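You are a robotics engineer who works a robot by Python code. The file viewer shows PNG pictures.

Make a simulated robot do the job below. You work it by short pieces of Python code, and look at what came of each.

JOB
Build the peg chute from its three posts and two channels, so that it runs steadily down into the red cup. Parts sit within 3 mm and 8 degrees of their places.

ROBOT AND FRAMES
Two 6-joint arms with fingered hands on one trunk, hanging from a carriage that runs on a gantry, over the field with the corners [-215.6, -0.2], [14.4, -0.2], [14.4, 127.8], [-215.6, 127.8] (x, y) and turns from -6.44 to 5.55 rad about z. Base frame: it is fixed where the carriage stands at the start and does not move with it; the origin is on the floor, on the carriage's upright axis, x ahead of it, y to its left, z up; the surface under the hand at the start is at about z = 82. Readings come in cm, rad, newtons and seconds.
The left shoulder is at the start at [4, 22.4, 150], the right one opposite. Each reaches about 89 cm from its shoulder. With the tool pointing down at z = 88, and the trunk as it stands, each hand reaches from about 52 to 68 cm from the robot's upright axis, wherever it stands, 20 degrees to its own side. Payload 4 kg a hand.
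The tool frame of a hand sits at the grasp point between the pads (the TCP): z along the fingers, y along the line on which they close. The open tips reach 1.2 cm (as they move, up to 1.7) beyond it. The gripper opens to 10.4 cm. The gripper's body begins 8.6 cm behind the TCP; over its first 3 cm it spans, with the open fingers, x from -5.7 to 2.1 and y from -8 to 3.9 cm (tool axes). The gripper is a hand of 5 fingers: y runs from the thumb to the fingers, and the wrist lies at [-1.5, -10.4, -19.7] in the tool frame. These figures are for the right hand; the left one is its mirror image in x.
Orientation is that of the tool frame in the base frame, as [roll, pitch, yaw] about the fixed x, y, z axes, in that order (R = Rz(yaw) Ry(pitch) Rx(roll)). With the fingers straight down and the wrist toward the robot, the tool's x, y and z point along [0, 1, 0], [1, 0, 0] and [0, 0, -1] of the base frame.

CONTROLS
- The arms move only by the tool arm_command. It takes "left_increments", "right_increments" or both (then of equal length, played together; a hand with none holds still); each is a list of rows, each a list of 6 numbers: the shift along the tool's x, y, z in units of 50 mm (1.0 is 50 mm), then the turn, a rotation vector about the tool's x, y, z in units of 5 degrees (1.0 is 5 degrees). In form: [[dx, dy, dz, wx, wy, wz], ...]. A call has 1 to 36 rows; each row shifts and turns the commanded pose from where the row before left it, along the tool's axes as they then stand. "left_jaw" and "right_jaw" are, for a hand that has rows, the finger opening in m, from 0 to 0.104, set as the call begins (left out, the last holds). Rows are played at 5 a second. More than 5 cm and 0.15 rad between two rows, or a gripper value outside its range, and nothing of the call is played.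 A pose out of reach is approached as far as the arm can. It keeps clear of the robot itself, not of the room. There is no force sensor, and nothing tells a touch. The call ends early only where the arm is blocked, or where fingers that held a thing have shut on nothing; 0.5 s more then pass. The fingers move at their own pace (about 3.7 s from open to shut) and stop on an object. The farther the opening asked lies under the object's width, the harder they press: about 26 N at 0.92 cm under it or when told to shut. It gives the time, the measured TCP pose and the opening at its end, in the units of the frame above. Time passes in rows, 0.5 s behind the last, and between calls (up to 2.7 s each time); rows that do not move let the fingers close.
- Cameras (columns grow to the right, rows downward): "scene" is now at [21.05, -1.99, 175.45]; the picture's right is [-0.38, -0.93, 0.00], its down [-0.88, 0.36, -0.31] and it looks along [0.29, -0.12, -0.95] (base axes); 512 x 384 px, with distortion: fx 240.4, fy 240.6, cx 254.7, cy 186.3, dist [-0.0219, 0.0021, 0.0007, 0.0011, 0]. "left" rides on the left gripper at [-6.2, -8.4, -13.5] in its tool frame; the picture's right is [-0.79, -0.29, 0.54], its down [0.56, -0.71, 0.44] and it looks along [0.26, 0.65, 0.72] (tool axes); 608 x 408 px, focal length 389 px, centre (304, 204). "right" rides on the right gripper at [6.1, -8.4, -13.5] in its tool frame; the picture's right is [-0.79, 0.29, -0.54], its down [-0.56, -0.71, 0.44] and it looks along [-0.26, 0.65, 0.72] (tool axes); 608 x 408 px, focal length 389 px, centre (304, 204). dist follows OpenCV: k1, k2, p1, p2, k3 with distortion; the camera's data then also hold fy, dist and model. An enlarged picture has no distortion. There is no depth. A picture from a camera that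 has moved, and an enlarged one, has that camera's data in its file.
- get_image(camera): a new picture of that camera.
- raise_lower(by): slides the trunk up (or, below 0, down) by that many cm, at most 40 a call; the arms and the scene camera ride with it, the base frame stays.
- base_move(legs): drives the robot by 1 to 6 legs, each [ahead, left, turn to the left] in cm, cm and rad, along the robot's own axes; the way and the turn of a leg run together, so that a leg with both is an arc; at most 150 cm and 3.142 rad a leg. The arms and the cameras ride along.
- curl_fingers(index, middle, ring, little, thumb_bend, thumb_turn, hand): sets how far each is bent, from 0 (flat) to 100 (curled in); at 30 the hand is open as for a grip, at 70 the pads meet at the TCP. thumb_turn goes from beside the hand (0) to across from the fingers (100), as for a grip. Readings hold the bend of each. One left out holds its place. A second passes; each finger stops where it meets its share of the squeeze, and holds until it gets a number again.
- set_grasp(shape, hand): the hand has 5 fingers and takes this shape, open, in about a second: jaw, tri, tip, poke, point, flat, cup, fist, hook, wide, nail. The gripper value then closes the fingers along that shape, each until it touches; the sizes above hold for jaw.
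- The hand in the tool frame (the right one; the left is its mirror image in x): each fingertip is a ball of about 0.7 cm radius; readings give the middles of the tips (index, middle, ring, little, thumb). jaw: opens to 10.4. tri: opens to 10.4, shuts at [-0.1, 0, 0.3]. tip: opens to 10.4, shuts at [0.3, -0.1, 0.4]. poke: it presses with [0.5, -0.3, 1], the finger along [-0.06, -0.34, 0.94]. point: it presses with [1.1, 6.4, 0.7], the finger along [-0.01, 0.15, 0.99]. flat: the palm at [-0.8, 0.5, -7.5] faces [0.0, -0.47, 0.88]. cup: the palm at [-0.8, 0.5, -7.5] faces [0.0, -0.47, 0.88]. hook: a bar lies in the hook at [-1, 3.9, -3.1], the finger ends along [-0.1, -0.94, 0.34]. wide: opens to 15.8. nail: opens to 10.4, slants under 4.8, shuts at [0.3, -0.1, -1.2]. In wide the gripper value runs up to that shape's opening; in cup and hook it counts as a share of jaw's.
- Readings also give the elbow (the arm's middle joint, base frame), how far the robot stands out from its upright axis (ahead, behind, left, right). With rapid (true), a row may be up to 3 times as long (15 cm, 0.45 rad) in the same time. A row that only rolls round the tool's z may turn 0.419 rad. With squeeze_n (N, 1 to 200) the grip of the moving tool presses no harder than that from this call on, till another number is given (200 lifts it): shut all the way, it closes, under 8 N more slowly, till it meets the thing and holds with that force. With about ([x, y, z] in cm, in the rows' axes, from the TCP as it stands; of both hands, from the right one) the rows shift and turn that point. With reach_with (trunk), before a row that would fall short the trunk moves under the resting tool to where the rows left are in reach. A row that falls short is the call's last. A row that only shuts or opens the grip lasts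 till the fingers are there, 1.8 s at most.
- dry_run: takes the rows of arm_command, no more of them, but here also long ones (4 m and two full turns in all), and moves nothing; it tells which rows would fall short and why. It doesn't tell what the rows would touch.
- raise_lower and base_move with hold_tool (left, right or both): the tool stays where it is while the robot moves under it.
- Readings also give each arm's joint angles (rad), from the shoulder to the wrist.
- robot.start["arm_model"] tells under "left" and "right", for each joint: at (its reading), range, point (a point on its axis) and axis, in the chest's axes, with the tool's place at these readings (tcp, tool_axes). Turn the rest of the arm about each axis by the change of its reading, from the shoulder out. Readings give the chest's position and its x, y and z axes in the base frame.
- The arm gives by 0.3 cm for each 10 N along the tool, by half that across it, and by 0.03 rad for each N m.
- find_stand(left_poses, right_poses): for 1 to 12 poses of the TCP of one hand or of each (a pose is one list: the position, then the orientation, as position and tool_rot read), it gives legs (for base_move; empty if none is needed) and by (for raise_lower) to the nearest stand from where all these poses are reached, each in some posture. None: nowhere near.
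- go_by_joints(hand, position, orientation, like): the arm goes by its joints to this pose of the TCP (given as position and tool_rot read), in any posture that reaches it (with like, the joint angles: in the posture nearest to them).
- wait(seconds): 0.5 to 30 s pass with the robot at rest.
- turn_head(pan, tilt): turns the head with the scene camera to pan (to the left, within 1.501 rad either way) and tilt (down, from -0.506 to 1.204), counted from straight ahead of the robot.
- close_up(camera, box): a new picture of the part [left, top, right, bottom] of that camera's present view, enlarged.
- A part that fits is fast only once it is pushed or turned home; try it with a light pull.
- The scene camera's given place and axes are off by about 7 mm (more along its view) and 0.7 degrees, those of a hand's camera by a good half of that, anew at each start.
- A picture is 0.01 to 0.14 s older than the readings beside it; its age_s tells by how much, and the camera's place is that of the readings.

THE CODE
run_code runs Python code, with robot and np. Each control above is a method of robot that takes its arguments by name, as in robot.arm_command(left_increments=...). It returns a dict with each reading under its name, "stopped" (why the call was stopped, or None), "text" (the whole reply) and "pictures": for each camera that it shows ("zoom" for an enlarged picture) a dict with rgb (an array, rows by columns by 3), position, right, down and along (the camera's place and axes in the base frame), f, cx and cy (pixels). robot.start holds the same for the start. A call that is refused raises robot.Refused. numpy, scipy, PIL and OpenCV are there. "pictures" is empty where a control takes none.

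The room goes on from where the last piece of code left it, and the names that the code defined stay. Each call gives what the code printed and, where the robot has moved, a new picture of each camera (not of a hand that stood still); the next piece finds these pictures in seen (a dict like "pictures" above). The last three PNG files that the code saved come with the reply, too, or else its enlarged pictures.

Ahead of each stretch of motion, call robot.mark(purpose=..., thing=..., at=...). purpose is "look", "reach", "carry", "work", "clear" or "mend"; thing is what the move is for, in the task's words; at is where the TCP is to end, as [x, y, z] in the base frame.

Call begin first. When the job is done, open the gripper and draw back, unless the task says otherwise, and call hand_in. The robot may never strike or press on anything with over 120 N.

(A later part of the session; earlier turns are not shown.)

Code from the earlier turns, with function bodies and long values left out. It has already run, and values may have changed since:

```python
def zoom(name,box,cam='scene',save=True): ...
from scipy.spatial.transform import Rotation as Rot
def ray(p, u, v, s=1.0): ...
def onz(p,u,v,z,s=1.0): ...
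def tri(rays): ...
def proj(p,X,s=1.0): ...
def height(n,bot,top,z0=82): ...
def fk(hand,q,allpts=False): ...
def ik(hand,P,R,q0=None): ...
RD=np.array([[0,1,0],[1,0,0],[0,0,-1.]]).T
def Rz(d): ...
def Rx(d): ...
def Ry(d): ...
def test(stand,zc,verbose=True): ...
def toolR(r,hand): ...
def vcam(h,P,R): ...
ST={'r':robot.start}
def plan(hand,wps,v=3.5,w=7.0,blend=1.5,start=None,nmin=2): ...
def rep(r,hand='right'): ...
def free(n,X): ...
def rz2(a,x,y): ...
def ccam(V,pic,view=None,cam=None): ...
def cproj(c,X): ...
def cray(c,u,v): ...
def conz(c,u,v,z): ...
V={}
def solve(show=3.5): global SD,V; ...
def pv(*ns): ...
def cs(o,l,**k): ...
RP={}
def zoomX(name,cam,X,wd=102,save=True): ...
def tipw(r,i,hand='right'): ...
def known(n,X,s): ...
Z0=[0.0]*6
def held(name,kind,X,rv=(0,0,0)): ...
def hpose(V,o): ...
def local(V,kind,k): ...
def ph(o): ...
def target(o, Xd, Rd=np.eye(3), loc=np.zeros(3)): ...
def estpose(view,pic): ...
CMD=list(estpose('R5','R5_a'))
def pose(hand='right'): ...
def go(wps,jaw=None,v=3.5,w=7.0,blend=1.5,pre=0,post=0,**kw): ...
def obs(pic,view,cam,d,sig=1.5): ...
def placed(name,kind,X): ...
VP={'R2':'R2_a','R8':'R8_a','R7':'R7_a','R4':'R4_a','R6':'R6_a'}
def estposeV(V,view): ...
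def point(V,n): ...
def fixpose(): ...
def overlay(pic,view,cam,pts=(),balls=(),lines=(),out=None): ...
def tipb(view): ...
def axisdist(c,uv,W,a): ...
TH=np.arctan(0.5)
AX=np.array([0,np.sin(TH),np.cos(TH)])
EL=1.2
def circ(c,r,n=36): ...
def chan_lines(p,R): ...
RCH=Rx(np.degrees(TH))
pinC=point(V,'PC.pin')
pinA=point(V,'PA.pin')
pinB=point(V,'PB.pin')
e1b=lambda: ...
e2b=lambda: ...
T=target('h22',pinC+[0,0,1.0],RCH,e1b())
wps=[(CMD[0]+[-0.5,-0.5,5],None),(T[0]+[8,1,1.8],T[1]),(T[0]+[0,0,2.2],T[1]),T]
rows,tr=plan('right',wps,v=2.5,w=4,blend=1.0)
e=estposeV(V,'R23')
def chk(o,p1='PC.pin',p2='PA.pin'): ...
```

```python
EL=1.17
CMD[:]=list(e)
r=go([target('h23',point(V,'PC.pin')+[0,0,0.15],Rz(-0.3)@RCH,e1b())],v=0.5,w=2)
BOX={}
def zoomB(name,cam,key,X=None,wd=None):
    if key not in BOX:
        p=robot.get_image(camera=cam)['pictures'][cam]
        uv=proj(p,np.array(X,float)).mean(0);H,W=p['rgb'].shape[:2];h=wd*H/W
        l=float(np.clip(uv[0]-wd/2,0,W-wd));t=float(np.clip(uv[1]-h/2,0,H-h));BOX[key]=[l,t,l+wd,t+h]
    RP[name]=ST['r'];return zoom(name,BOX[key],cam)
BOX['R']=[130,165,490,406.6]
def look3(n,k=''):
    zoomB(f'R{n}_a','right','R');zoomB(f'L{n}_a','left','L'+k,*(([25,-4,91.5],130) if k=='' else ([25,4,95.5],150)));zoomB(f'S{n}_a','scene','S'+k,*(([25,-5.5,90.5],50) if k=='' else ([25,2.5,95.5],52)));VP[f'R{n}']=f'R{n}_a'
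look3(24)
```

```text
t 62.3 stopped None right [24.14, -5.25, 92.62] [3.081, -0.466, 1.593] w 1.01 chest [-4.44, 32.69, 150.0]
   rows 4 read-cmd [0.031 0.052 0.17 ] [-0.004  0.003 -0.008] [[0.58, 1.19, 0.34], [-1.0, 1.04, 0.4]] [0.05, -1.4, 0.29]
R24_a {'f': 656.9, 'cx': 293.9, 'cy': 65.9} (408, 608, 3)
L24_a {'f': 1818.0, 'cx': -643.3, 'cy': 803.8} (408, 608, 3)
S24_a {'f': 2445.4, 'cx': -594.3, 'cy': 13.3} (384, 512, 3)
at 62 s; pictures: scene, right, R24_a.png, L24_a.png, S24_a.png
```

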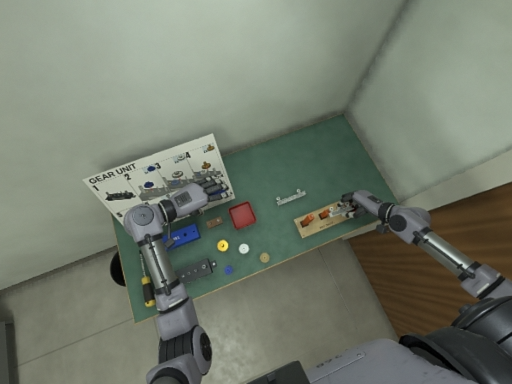

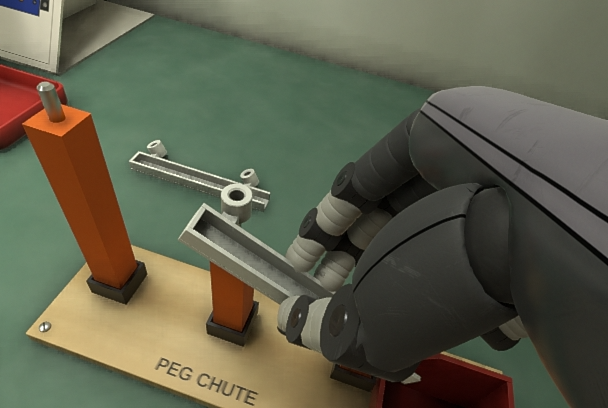

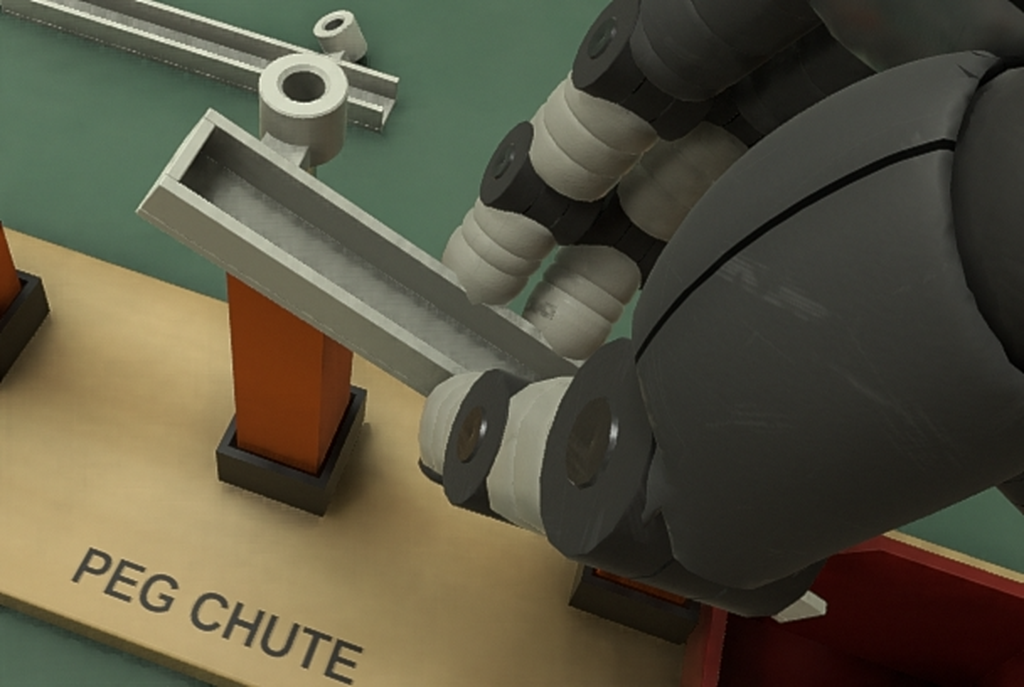

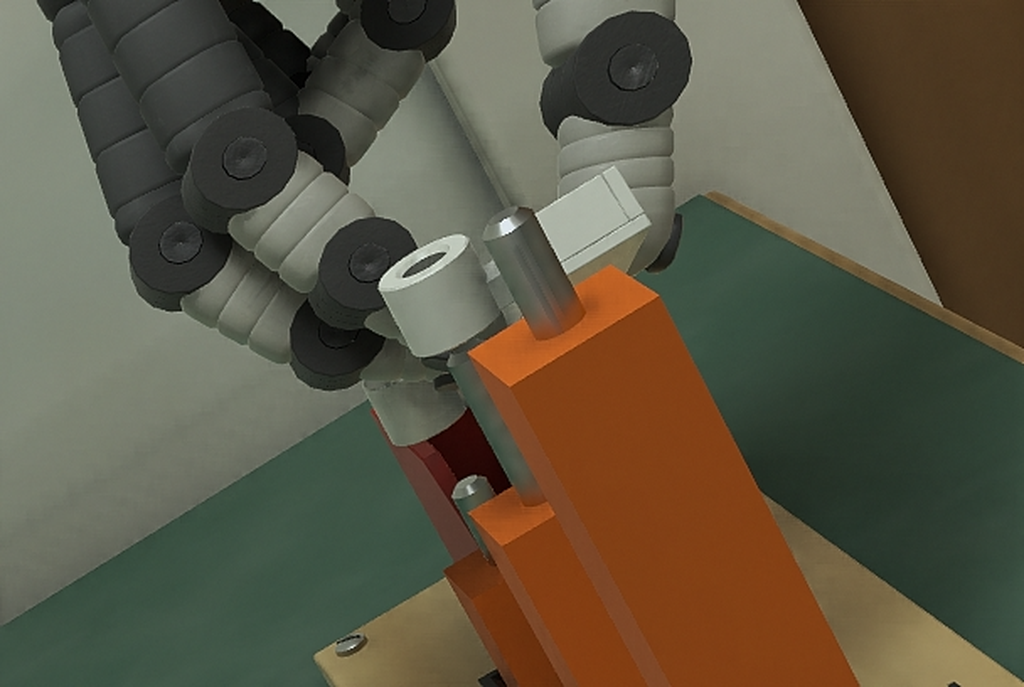

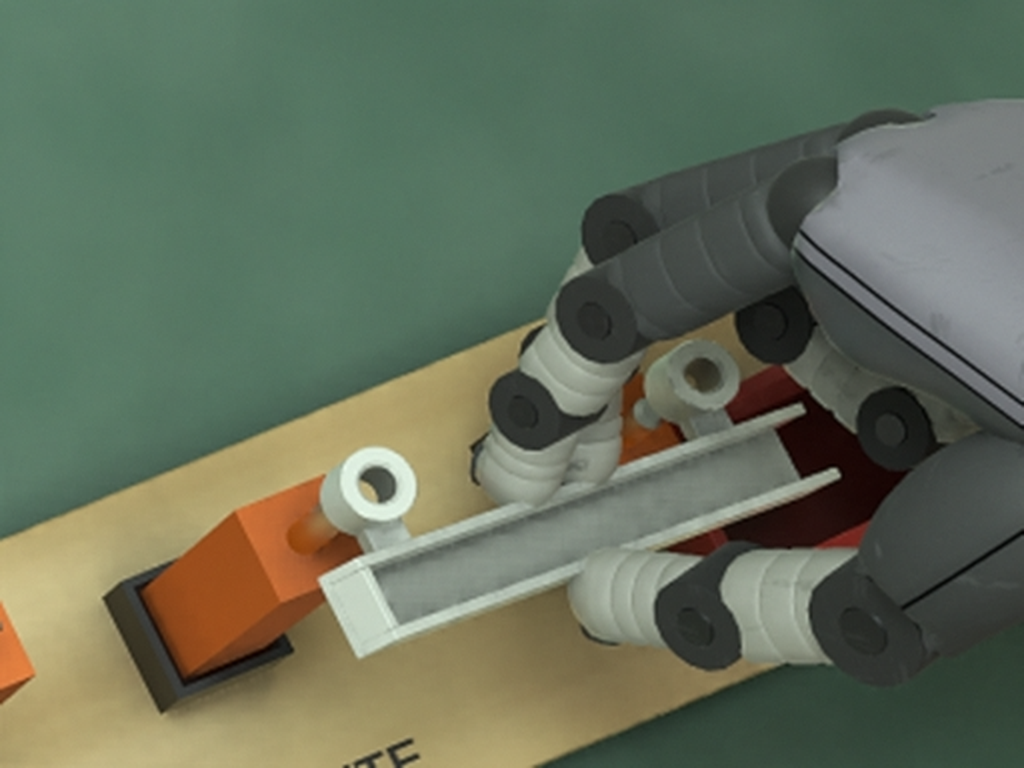

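```python
held('h24','ch',[24,-5.3,91.2],(26.6,0,0))
obs('R24_a','R24','right',{**cs('h24','t',FL=(210,108),NL=(159,179),NR=(826,615)),**cs('h24','b',NL=(136,212),NR=(780,624)),'h24.e1':(303,84),**cs('s2','t',NL=(216,451),FR=(367,389)),**cs('s2','b',NL=(218,481),NR=(322,516)),**cs('s3','b',NL=(568,605)),'N.e2':(334,24),**cs('N','t',FR=(400,78))})
obs('L24_a','L24','left',{**cs('h24','t',NL=(614,166)),**cs('h24','b',NL=(653,224)),'h24.e1':(424,263),**cs('PB','t',FL=(510,388),NL=(660,296),NR=(612,264),FR=(469,353)),**cs('PC','t',FL=(501,546),FR=(469,513)),'PA.pin':(470,480),**cs('PA','t',FR=(443,571)),'scFR':(350,644)})
obs('S24_a','S24','scene',{'h24.e1':(377,485),'h24.e2':(703,375),**cs('h24','b',FL=(319,579),NL=(359,659)),**cs('h24','t',FR=(801,403),NR=(842,477)),**cs('PC','t',FL=(236,511),NL=(282,602)),**cs('s2','b',FL=(103,598),NL=(163,714))},2.5)
solve();e=estposeV(V,'R24');print(e[0],CMD[0]);chk('h24')
overlay('L24_a','L24','left',lines=chan_lines(*hpose(V,'h24')))
```

```text
rms 0.7311935522938784
[24.045 -5.241 92.583] [24.109 -5.302 92.45 ]
rot err deg [ 0.563 -0.073  0.158] e1b-pin [-0.054 -0.066  0.228] e2b-pin [ 0.047 -0.096  1.227]
at 62 s; pictures: L24_a_o.png
```

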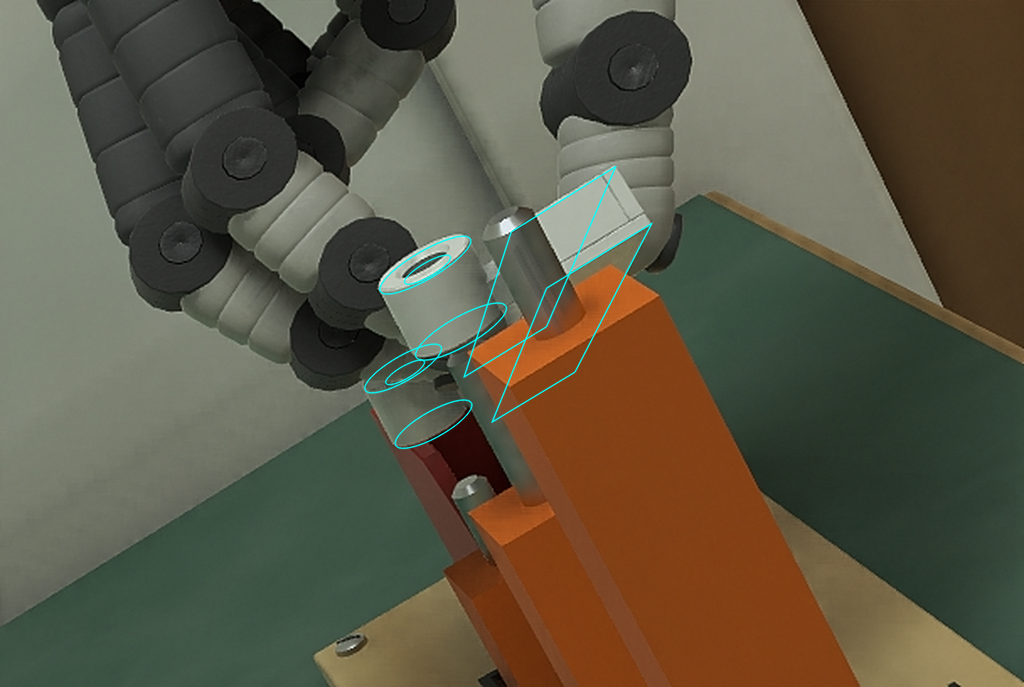

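```python
CMD[:]=list(e)
robot.mark(purpose='work',thing='first channel slid onto the pins',at=[float(x) for x in CMD[0]+[0,0.07,-2.95]])
r=go([(CMD[0]+[0.01,0.07,-0.15],None),(CMD[0]+[0.01,0.07,-1.1],None)],v=0.35,blend=0)
look3(25)
```

```text
t 63.7 stopped None right [24.07, -5.12, 91.45] [3.081, -0.466, 1.593] w 1.01 chest [-4.44, 32.69, 150.0]
   rows 6 read-cmd [ 0.015  0.051 -0.033] [ 0.    -0.001 -0.001] [[0.58, 1.19, 0.34], [-1.0, 1.04, 0.4]] [0.05, -1.4, 0.29]
R25_a {'f': 656.9, 'cx': 293.9, 'cy': 65.9} (408, 608, 3)
L25_a {'f': 1818.0, 'cx': -643.3, 'cy': 803.8} (408, 608, 3)
S25_a {'f': 2445.4, 'cx': -594.3, 'cy': 13.3} (384, 512, 3)
at 64 s; pictures: scene, right, R25_a.png, L25_a.png, S25_a.png
```

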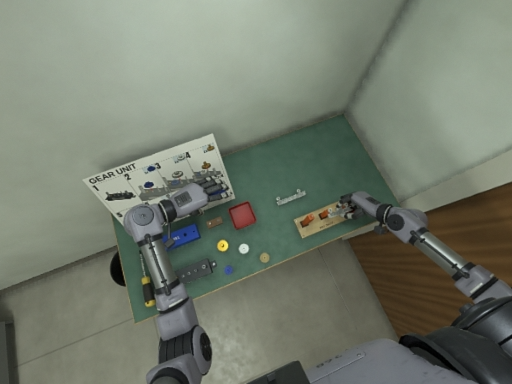

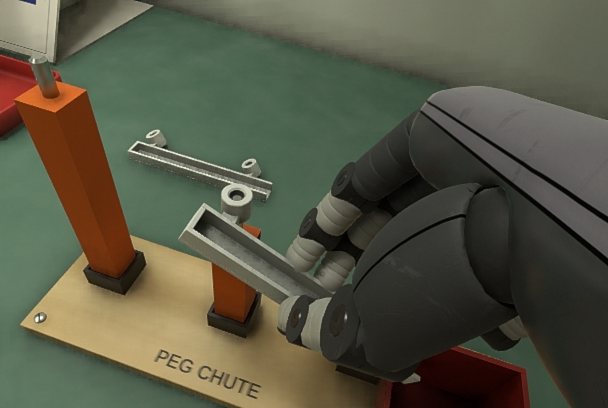

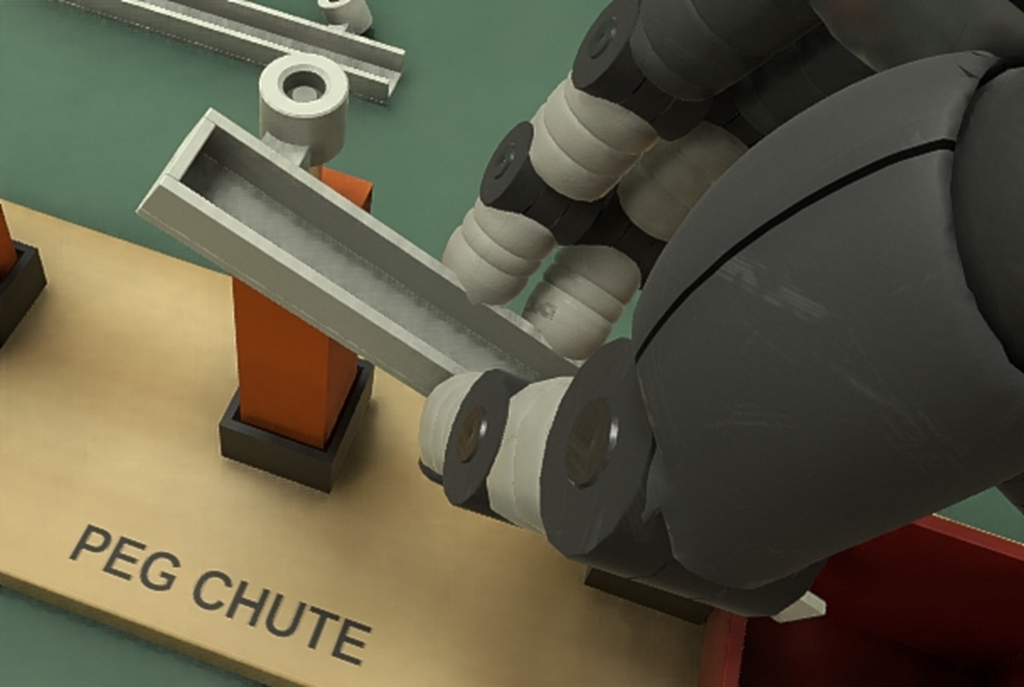

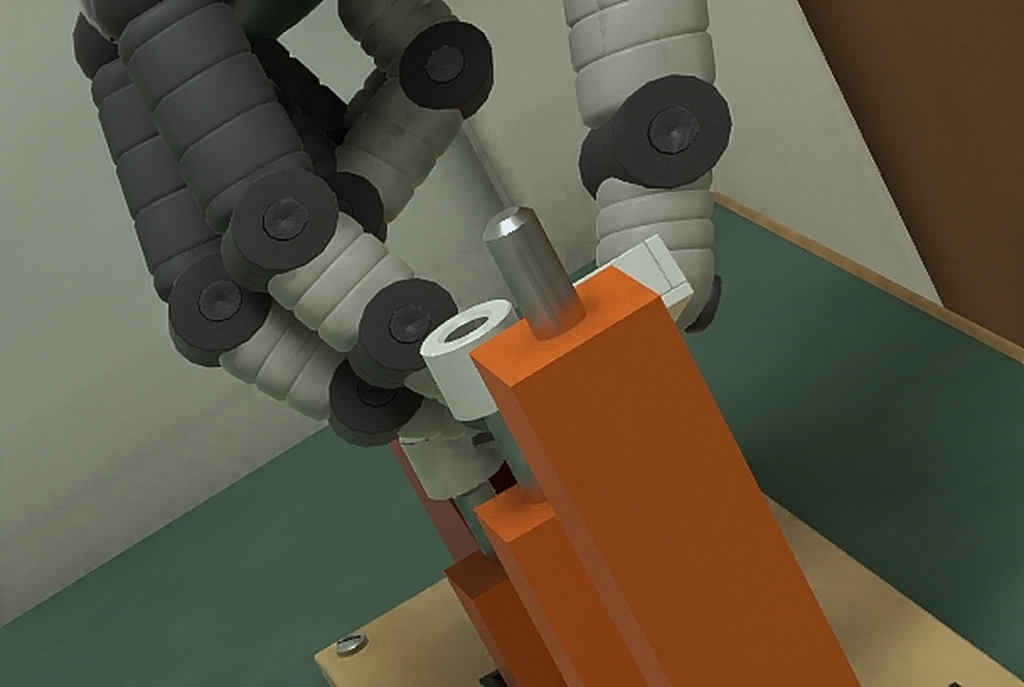

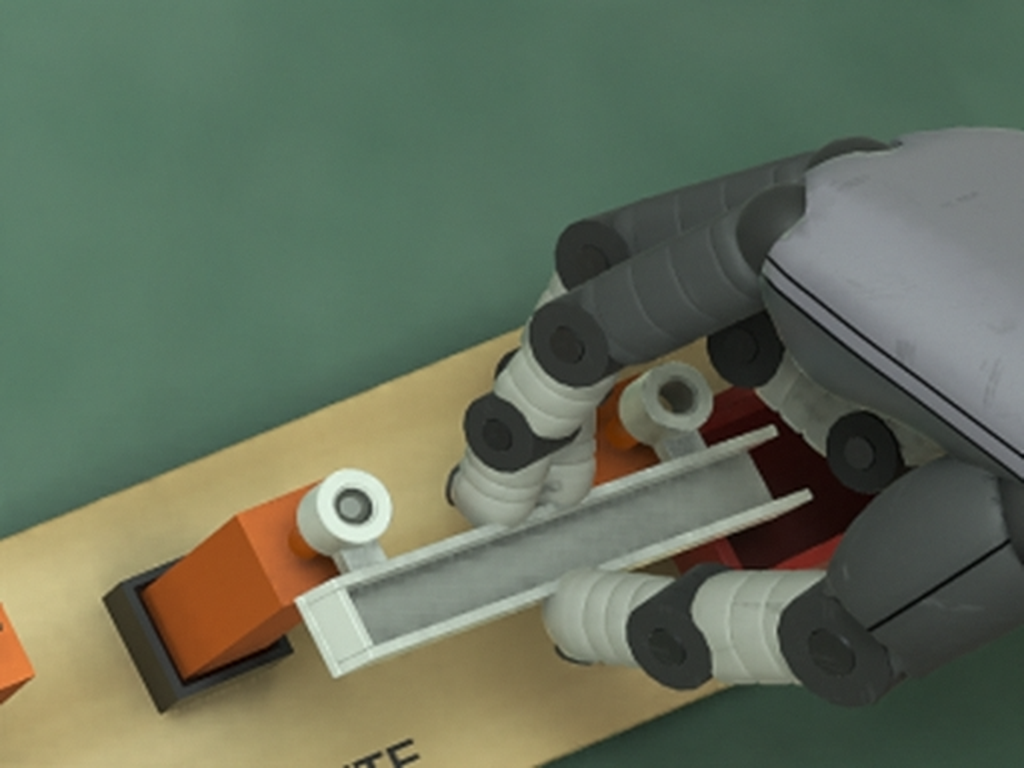

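```python
held('h25','ch',[24,-5.3,90.1],(26.6,0,0))
obs('R25_a','R25','right',{**cs('h25','t',FL=(210,108),NL=(159,179),NR=(826,615)),**cs('h25','b',NL=(136,212),NR=(780,624)),'h25.e1':(303,84),**cs('s2','t',NL=(219,424),FR=(375,365)),**cs('s2','b',NL=(221,456),NR=(329,494)),**cs('N','t',FR=(406,50))})
obs('L25_a','L24','left',{**cs('h25','t',NL=(656,234)),**cs('h25','b',NL=(694,291)),'h25.e1':(465,328)})
obs('S25_a','S24','scene',{'h25.e1':(353,507),'h25.e2':(678,396),**cs('h25','b',FL=(295,600),NL=(335,679)),**cs('h25','t',FR=(774,424),NR=(814,498))},2.5)
solve();chk('h25');p,R=hpose(V,'h25');d2=p+R@e2b()-point(V,'PA.pin');d1=p+R@e1b()-point(V,'PC.pin')
if np.linalg.norm(d2[:2])<0.12:
    c=-(d1[:2]+d2[:2])/2
    r=go([(CMD[0]+[c[0],c[1],-(d1[2]+V['Cp'])-0.05],None)],v=0.4)
    look3(26)
```

```text
rms 0.7243189462393022
rot err deg [0.415 0.047 0.197] e1b-pin [-0.112  0.06  -0.911] e2b-pin [-0.014  0.021  0.108]
t 65.4 stopped None right [24.26, -5.41, 89.61] [3.08, -0.465, 1.593] w 0.95 chest [-4.44, 32.68, 150.0]
   rows 7 read-cmd [ 0.143 -0.199 -0.051] [-0.001 -0.002 -0.002] [[0.57, 1.1, 0.37], [-1.0, 1.04, 0.4]] [0.05, -1.4, 0.29]
R26_a {'f': 656.9, 'cx': 293.9, 'cy': 65.9} (408, 608, 3)
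L26_a {'f': 1818.0, 'cx': -643.3, 'cy': 803.8} (408, 608, 3)
S26_a {'f': 2445.4, 'cx': -594.3, 'cy': 13.3} (384, 512, 3)
at 65 s; pictures: scene, right, R26_a.png, L26_a.png, S26_a.png
```

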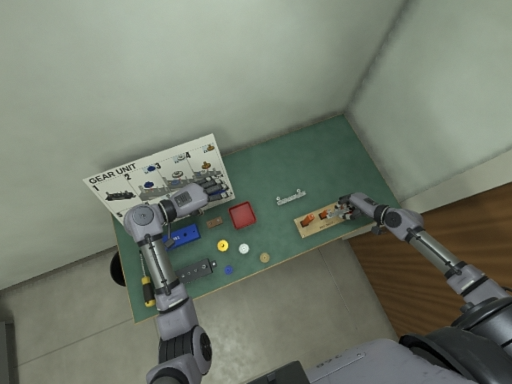

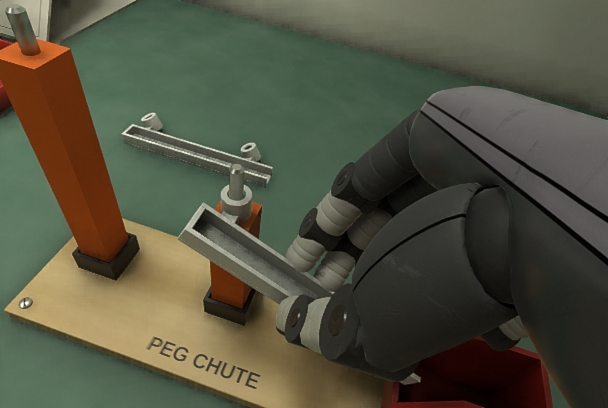

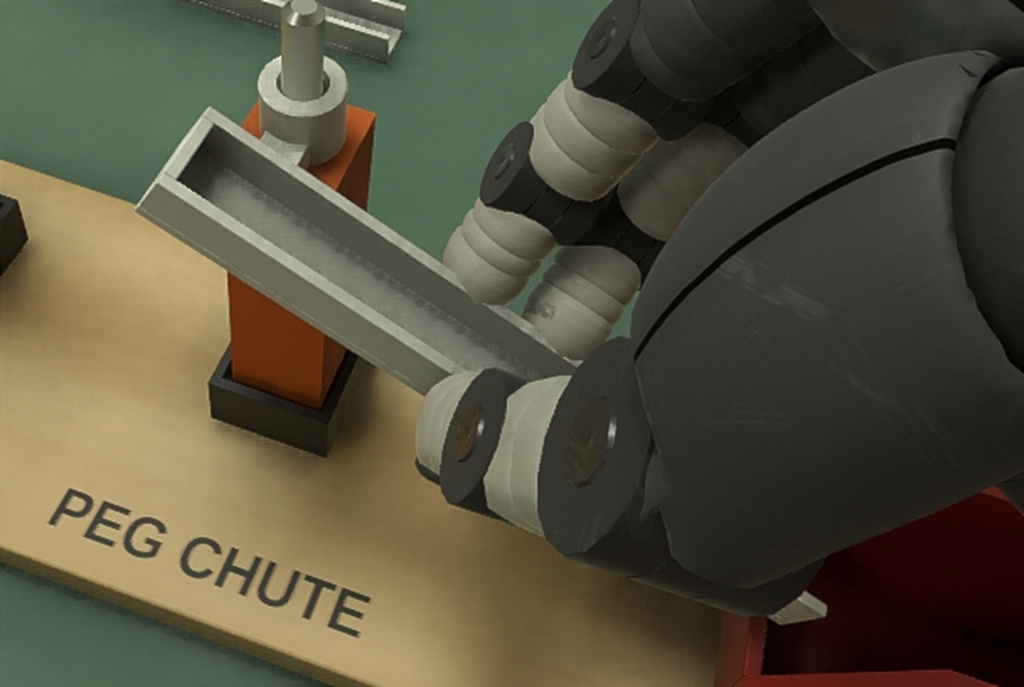

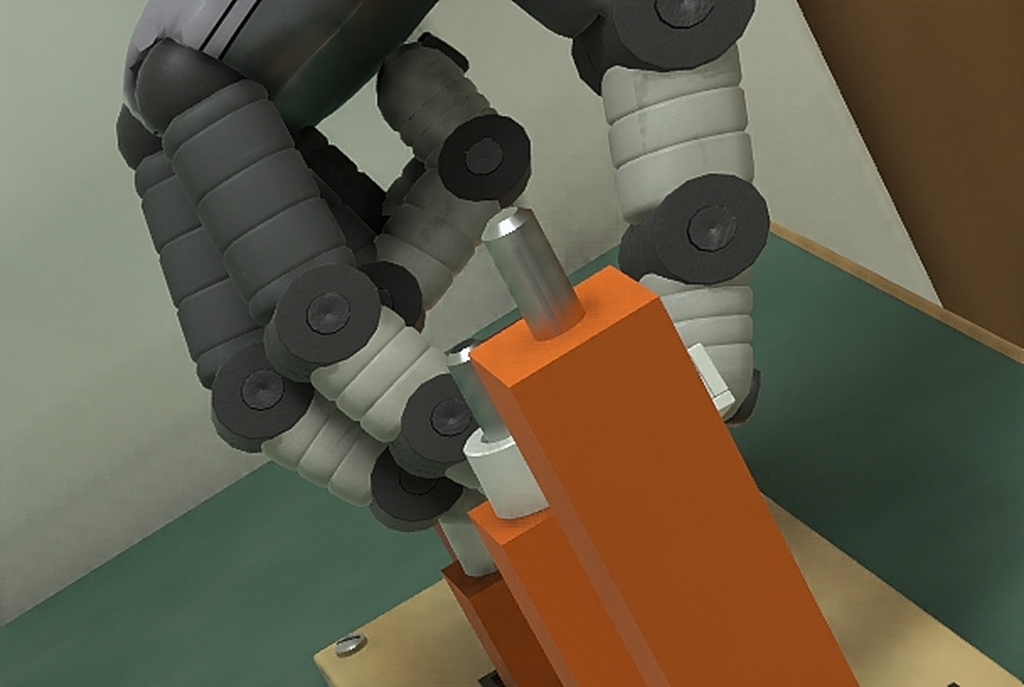

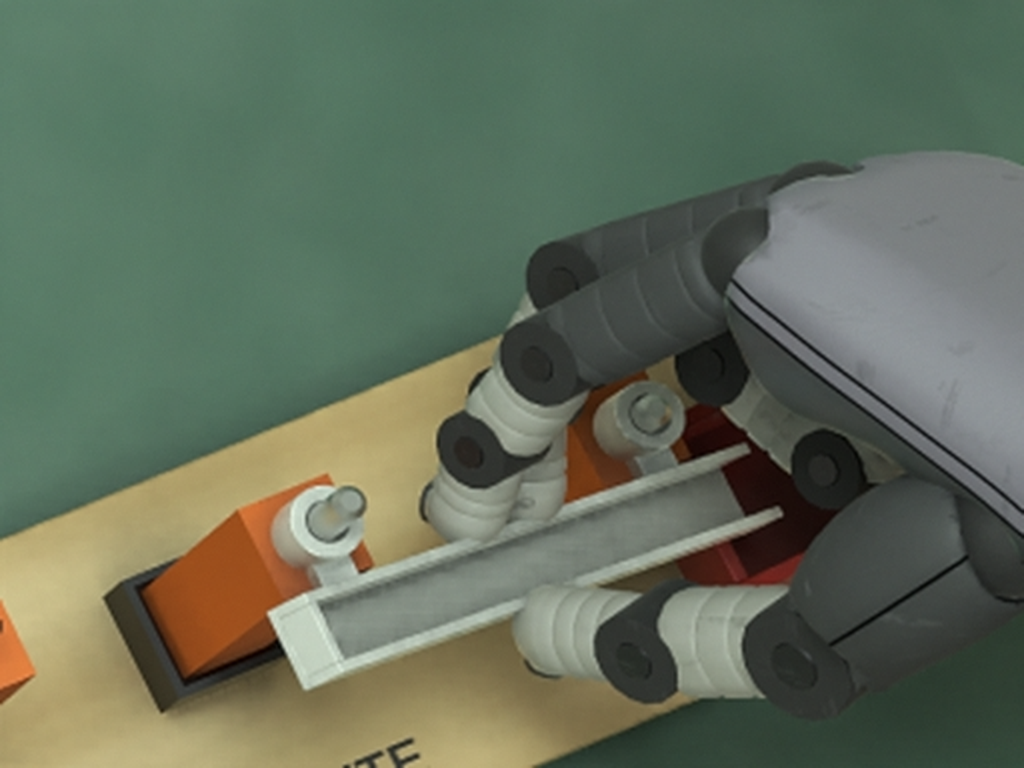

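```python
robot.mark(purpose='clear',thing='first channel',at=[24.2,-7,95])
r=rep(robot.arm_command(right_increments=[Z0],right_jaw=0.034))
RN=Ry(2.5)@RD
gN=np.array([V['Nx']+0.1,V['Ny']-0.2,V['zt']+1.15]);print(gN,'wrist',gN+RN@np.array([-1.5,-10.4,-19.7]))
def clear(P,R):
    W=P+R@np.array([-1.5,-10.43,-19.72]);a=R@np.array([0,.602,.7985]);o=[]
    for X in (point(V,'PB.pin')+[0.25,-0.1,-0.05],point(V,'PB.t.FR')):
        d=X-W;o.append((round(d@a,2),round(np.linalg.norm(d-(d@a)*a),2)))
    return o
print(clear(gN,RN))
robot.mark(purpose='reach',thing='second channel',at=[float(x) for x in gN])
r=go([(CMD[0]+[0,-1.5,5],None),([33,-3.5,96],Rx(12)@RD),(gN+[1,0,9],RN),(gN+[0.3,0,2.2],RN)],v=3,w=5,blend=1.0)
zoomX('R27_a','right',[37.2,7.2,82.8],330);VP['R27']='R27_a'
zoomX('L27_a','left',[37.2,7.2,83.5],135)
zoomX('L27_w','left',[28,6,98],150)
```

```text
t 66.9 stopped None right [24.27, -5.42, 89.59] [3.08, -0.465, 1.593] w 3.37 chest [-4.43, 32.67, 150.0]
[37.063  6.592 83.171] wrist [ 27.532   5.092 103.306]
[(np.float64(4.0), np.float64(4.77)), (np.float64(5.65), np.float64(4.92))]
t 70.1 stopped None right [37.39, 6.42, 85.27] [-3.102, -0.003, 1.572] w 3.4 chest [-4.44, 32.68, 150.0]
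   rows 14 read-cmd [ 0.027 -0.172 -0.101] [ 0.003 -0.004  0.001] [[0.79, 2.38, 0.47], [-0.99, 2.33, 0.41]] [-0.02, -2.65, 0.29]
R27_a {'f': 716.5, 'cx': 387.4, 'cy': 44.8} (408, 608, 3)
L27_a {'f': 1751.8, 'cx': -408.9, 'cy': 142.3} (408, 608, 3)
L27_w {'f': 1576.8, 'cx': -401.3, 'cy': 776.7} (408, 608, 3)
at 70 s; pictures: scene, right, R27_a.png, L27_a.png, L27_w.png
```

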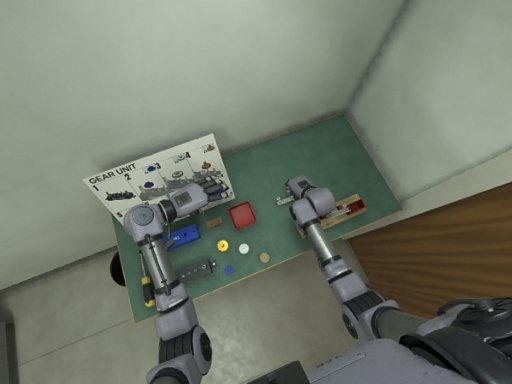

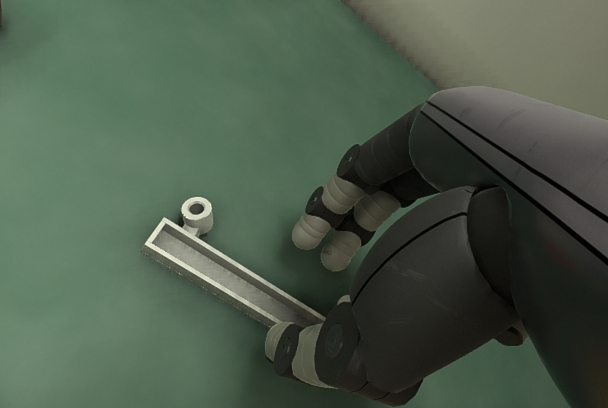

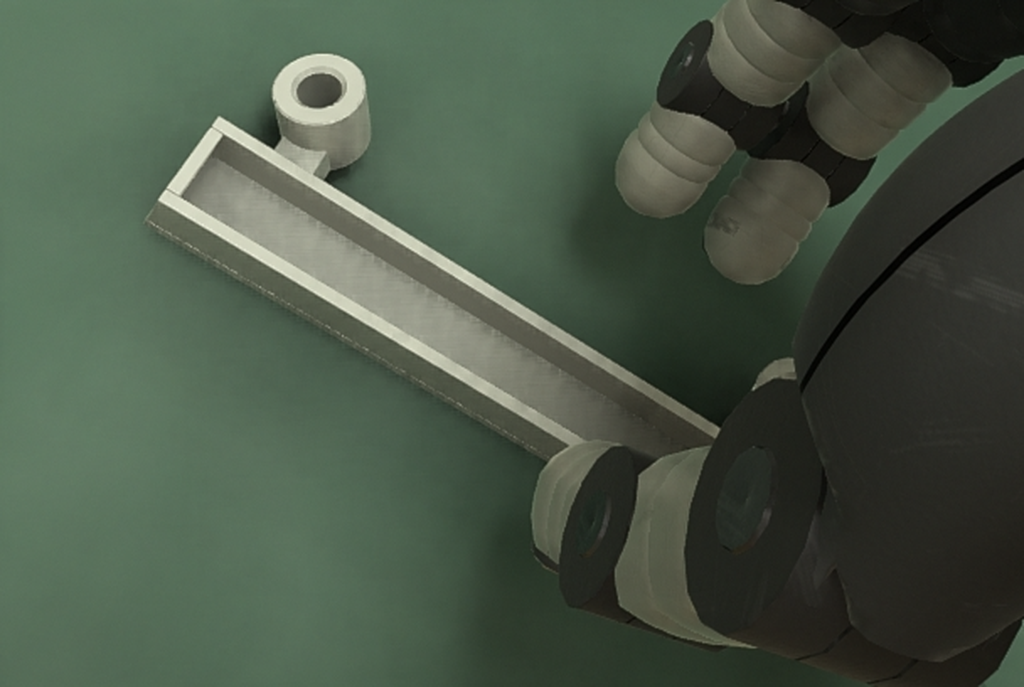

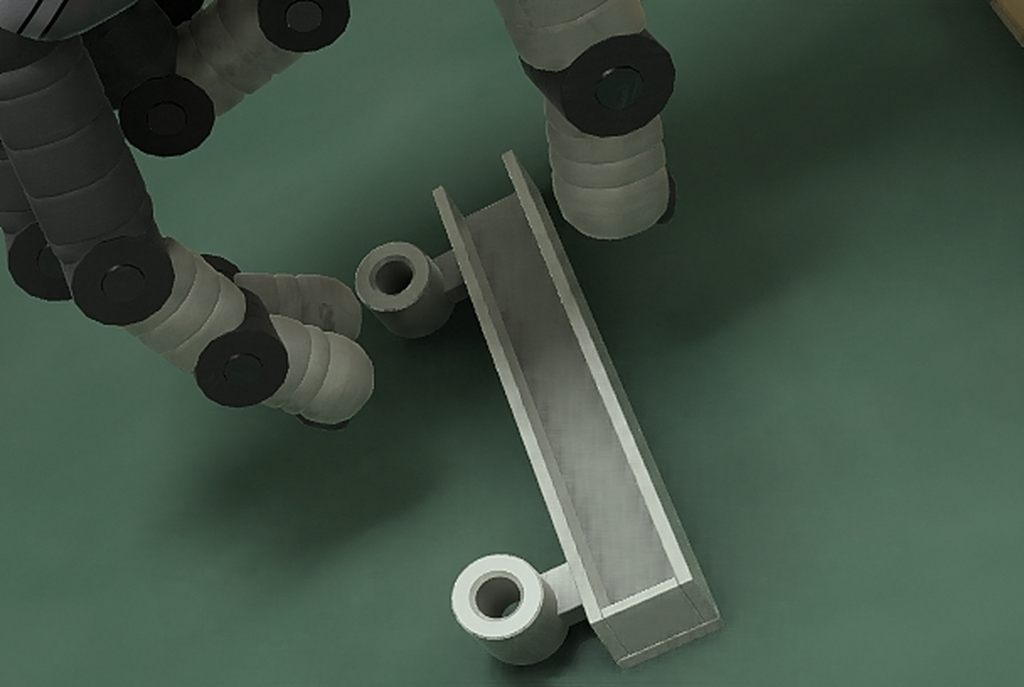

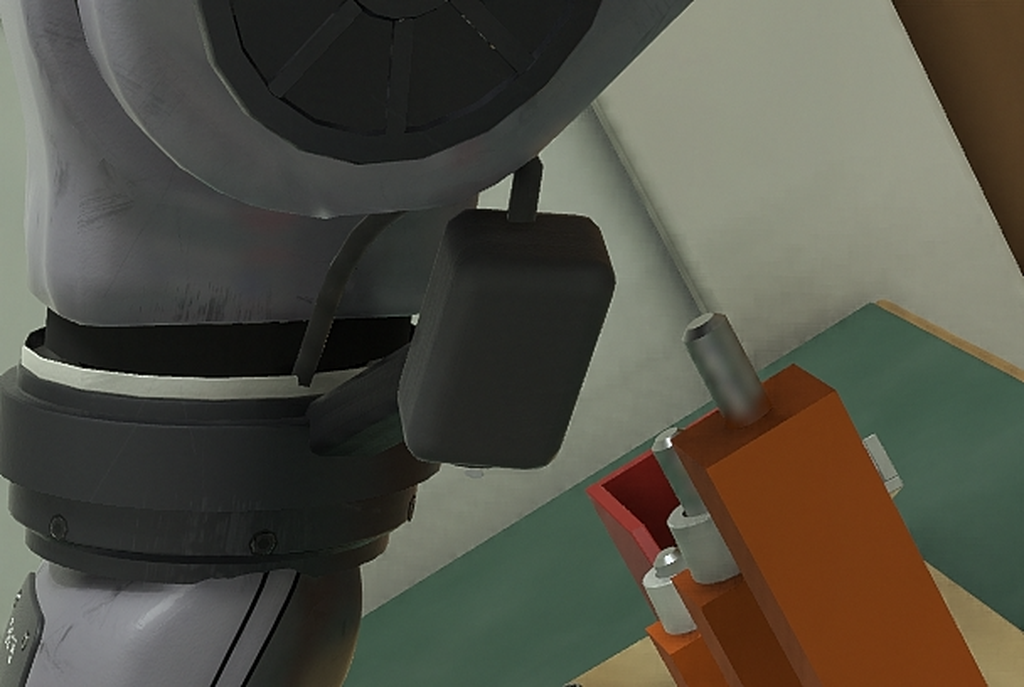

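```python
obs('R27_a','R27','right',{**cs('N','t',FL=(219,116),NL=(159,200)),**cs('N','b',NL=(144,223)),'N.e1':(319,89)})
obs('R27_a','R27','right',{'tip.R27.0':(661,172),'tip.R27.1':(750,239)},4)
obs('L27_a','L24','left',{**cs('N','t',FL=(590,624),NL=(693,580),NR=(511,149),FR=(431,190)),**cs('N','b',FL=(623,669),NL=(722,627)),'N.e1':(497,597),'N.e2':(392,275)})
obs('L27_a','L24','left',{'tip.R27.0':(326,378),'tip.R27.1':(315,320),'tip.R27.4':(611,182)},4)
solve();pv('Nx','Ny','Na','zt');e=estposeV(V,'R27');print(e[0],CMD[0],Rot.from_matrix(e[1]@CMD[1].T).as_rotvec())
CMD[:]=list(e)
RN=Ry(2.0)@RD
gN=np.array([V['Nx']+0.08,V['Ny']-0.1,V['zt']+1.12]);print(gN,clear(gN,RN))
r=go([(gN,RN)],jaw=2.6,v=0.8)
r=rep(robot.arm_command(right_increments=[Z0],right_jaw=0.0,squeeze_n=10))
print(r['right_fingertips'],r['right_bend'])
zoomB('R28_a','right','R')
zoomX('L28_a','left',[37.2,7.2,83.5],135)
zoomX('L28_w','left',[28,6,98],150)
```

```text
rms 0.7208514101855386
Nx=36.959±0.028, Ny=6.789±0.031, Na=0.001±0.092, zt=82.019±0.038
[37.449  6.487 85.344] [37.363  6.592 85.371] [ 0.004 -0.005  0.001]
[37.039  6.689 83.139] [(np.float64(3.99), np.float64(4.55)), (np.float64(5.63), np.float64(4.73))]
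t 71.4 stopped None right [37.09, 6.68, 83.3] [-3.103, -0.003, 1.572] w 2.7 chest [-4.43, 32.67, 150.01]
   rows 5 read-cmd [ 0.051 -0.009  0.161] [0.003 0.004 0.001] [[0.71, 1.9, 0.41], [-1.0, 2.05, 0.34]] [0.02, -2.07, 0.25]
t 73.1 stopped None right [37.11, 6.71, 83.32] [-3.107, -0.003, 1.571] w 0.88 chest [-4.42, 32.67, 150.0]
[[0.62, 1.12, 0.46], [-1.03, 1.11, 0.4], [-2.65, -0.74, -6.08], [-4.26, -0.98, -6.62], [-0.01, -1.42, 0.29]] [67.0, 67.0, 99.0, 99.0, 66.0, 100.0]
R28_a {'f': 656.9, 'cx': 293.9, 'cy': 65.9} (408, 608, 3)
L28_a {'f': 1751.8, 'cx': -410.2, 'cy': 142.3} (408, 608, 3)
L28_w {'f': 1576.1, 'cx': -402.2, 'cy': 777.1} (408, 608, 3)
at 73 s; pictures: scene, right, R28_a.png, L28_a.png, L28_w.png
```

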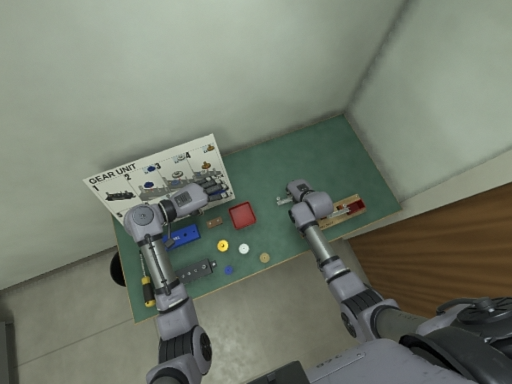

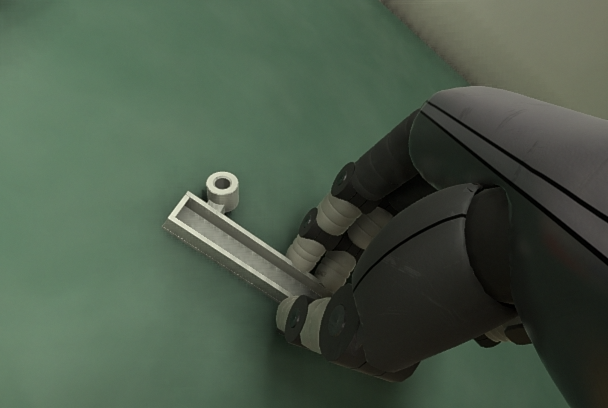

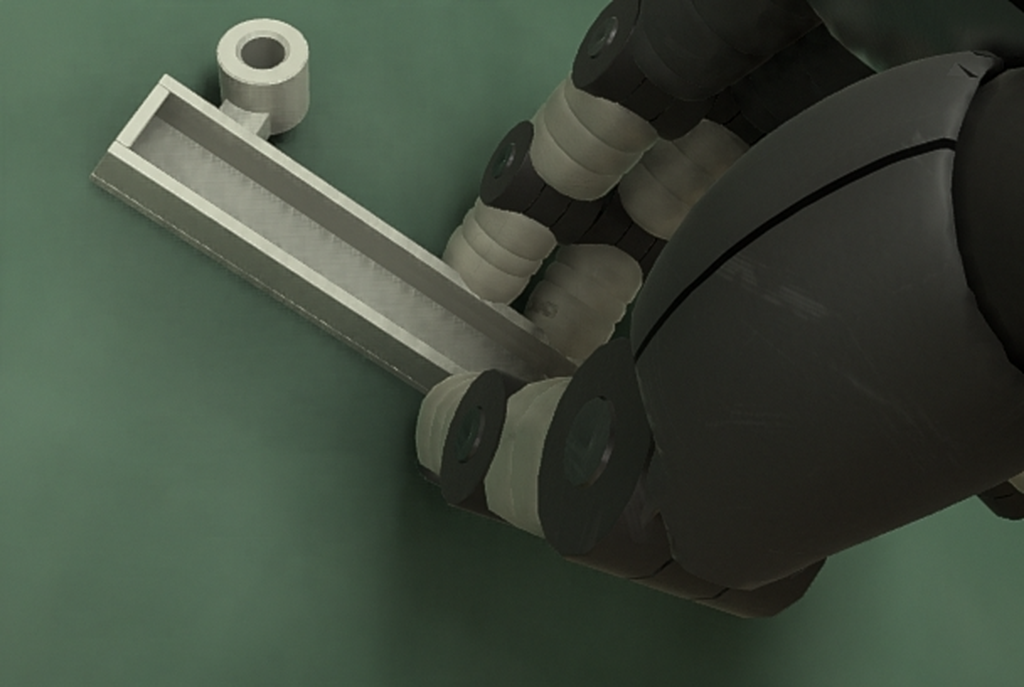

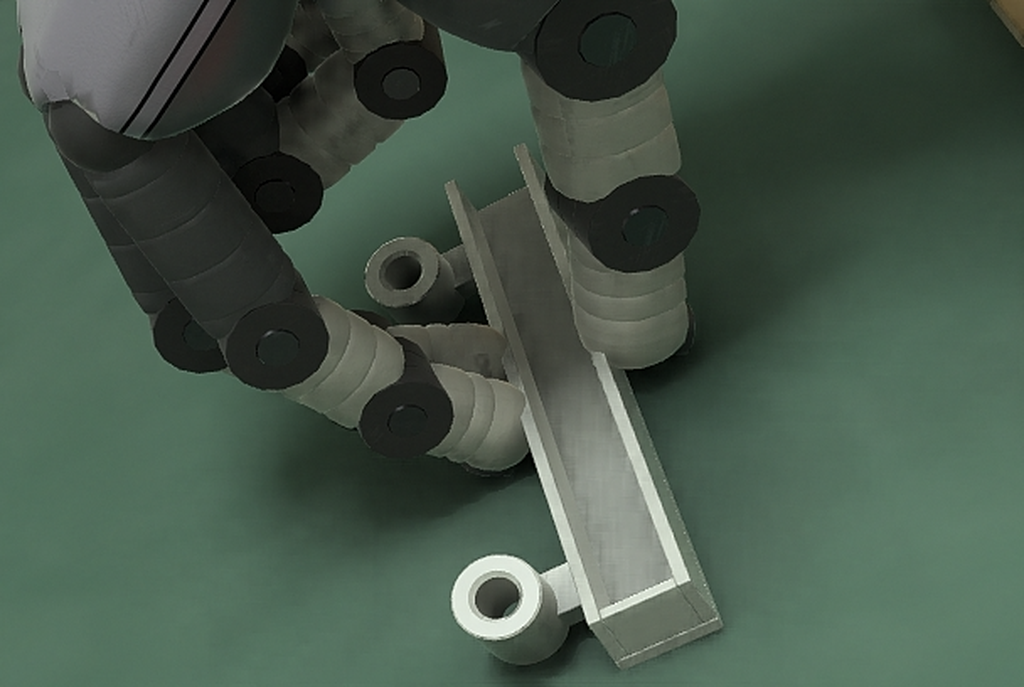

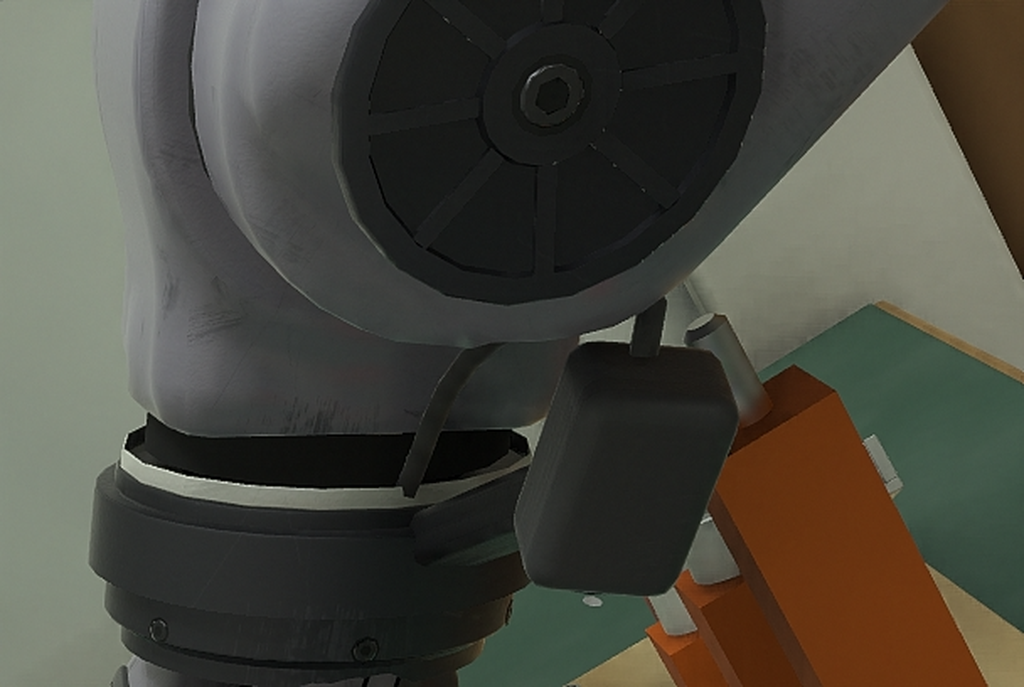

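```python
robot.mark(purpose='carry',thing='second channel, to the tall and middle posts',at=[24.1,2.1,94.6])
r=go([(CMD[0]+[0.2,0,3.5],None)],v=0.9)
zoomB('R29_a','right','R');VP['R29']='R29_a'
zoomX('L29_a','left',[37.4,7.2,86.8],135)
```

```text
t 74.6 stopped None right [37.09, 6.78, 86.78] [-3.103, -0.004, 1.572] w 0.88 chest [-4.44, 32.67, 150.0]
   rows 6 read-cmd [-0.149  0.091  0.141] [0.004 0.004 0.001] [[0.53, 1.2, 0.39], [-1.03, 1.11, 0.4]] [-0.01, -1.42, 0.29]
R29_a {'f': 656.9, 'cx': 293.9, 'cy': 65.9} (408, 608, 3)
L29_a {'f': 1751.8, 'cx': -339.1, 'cy': 230.1} (408, 608, 3)
at 75 s; pictures: scene, right, R29_a.png, L29_a.png
```

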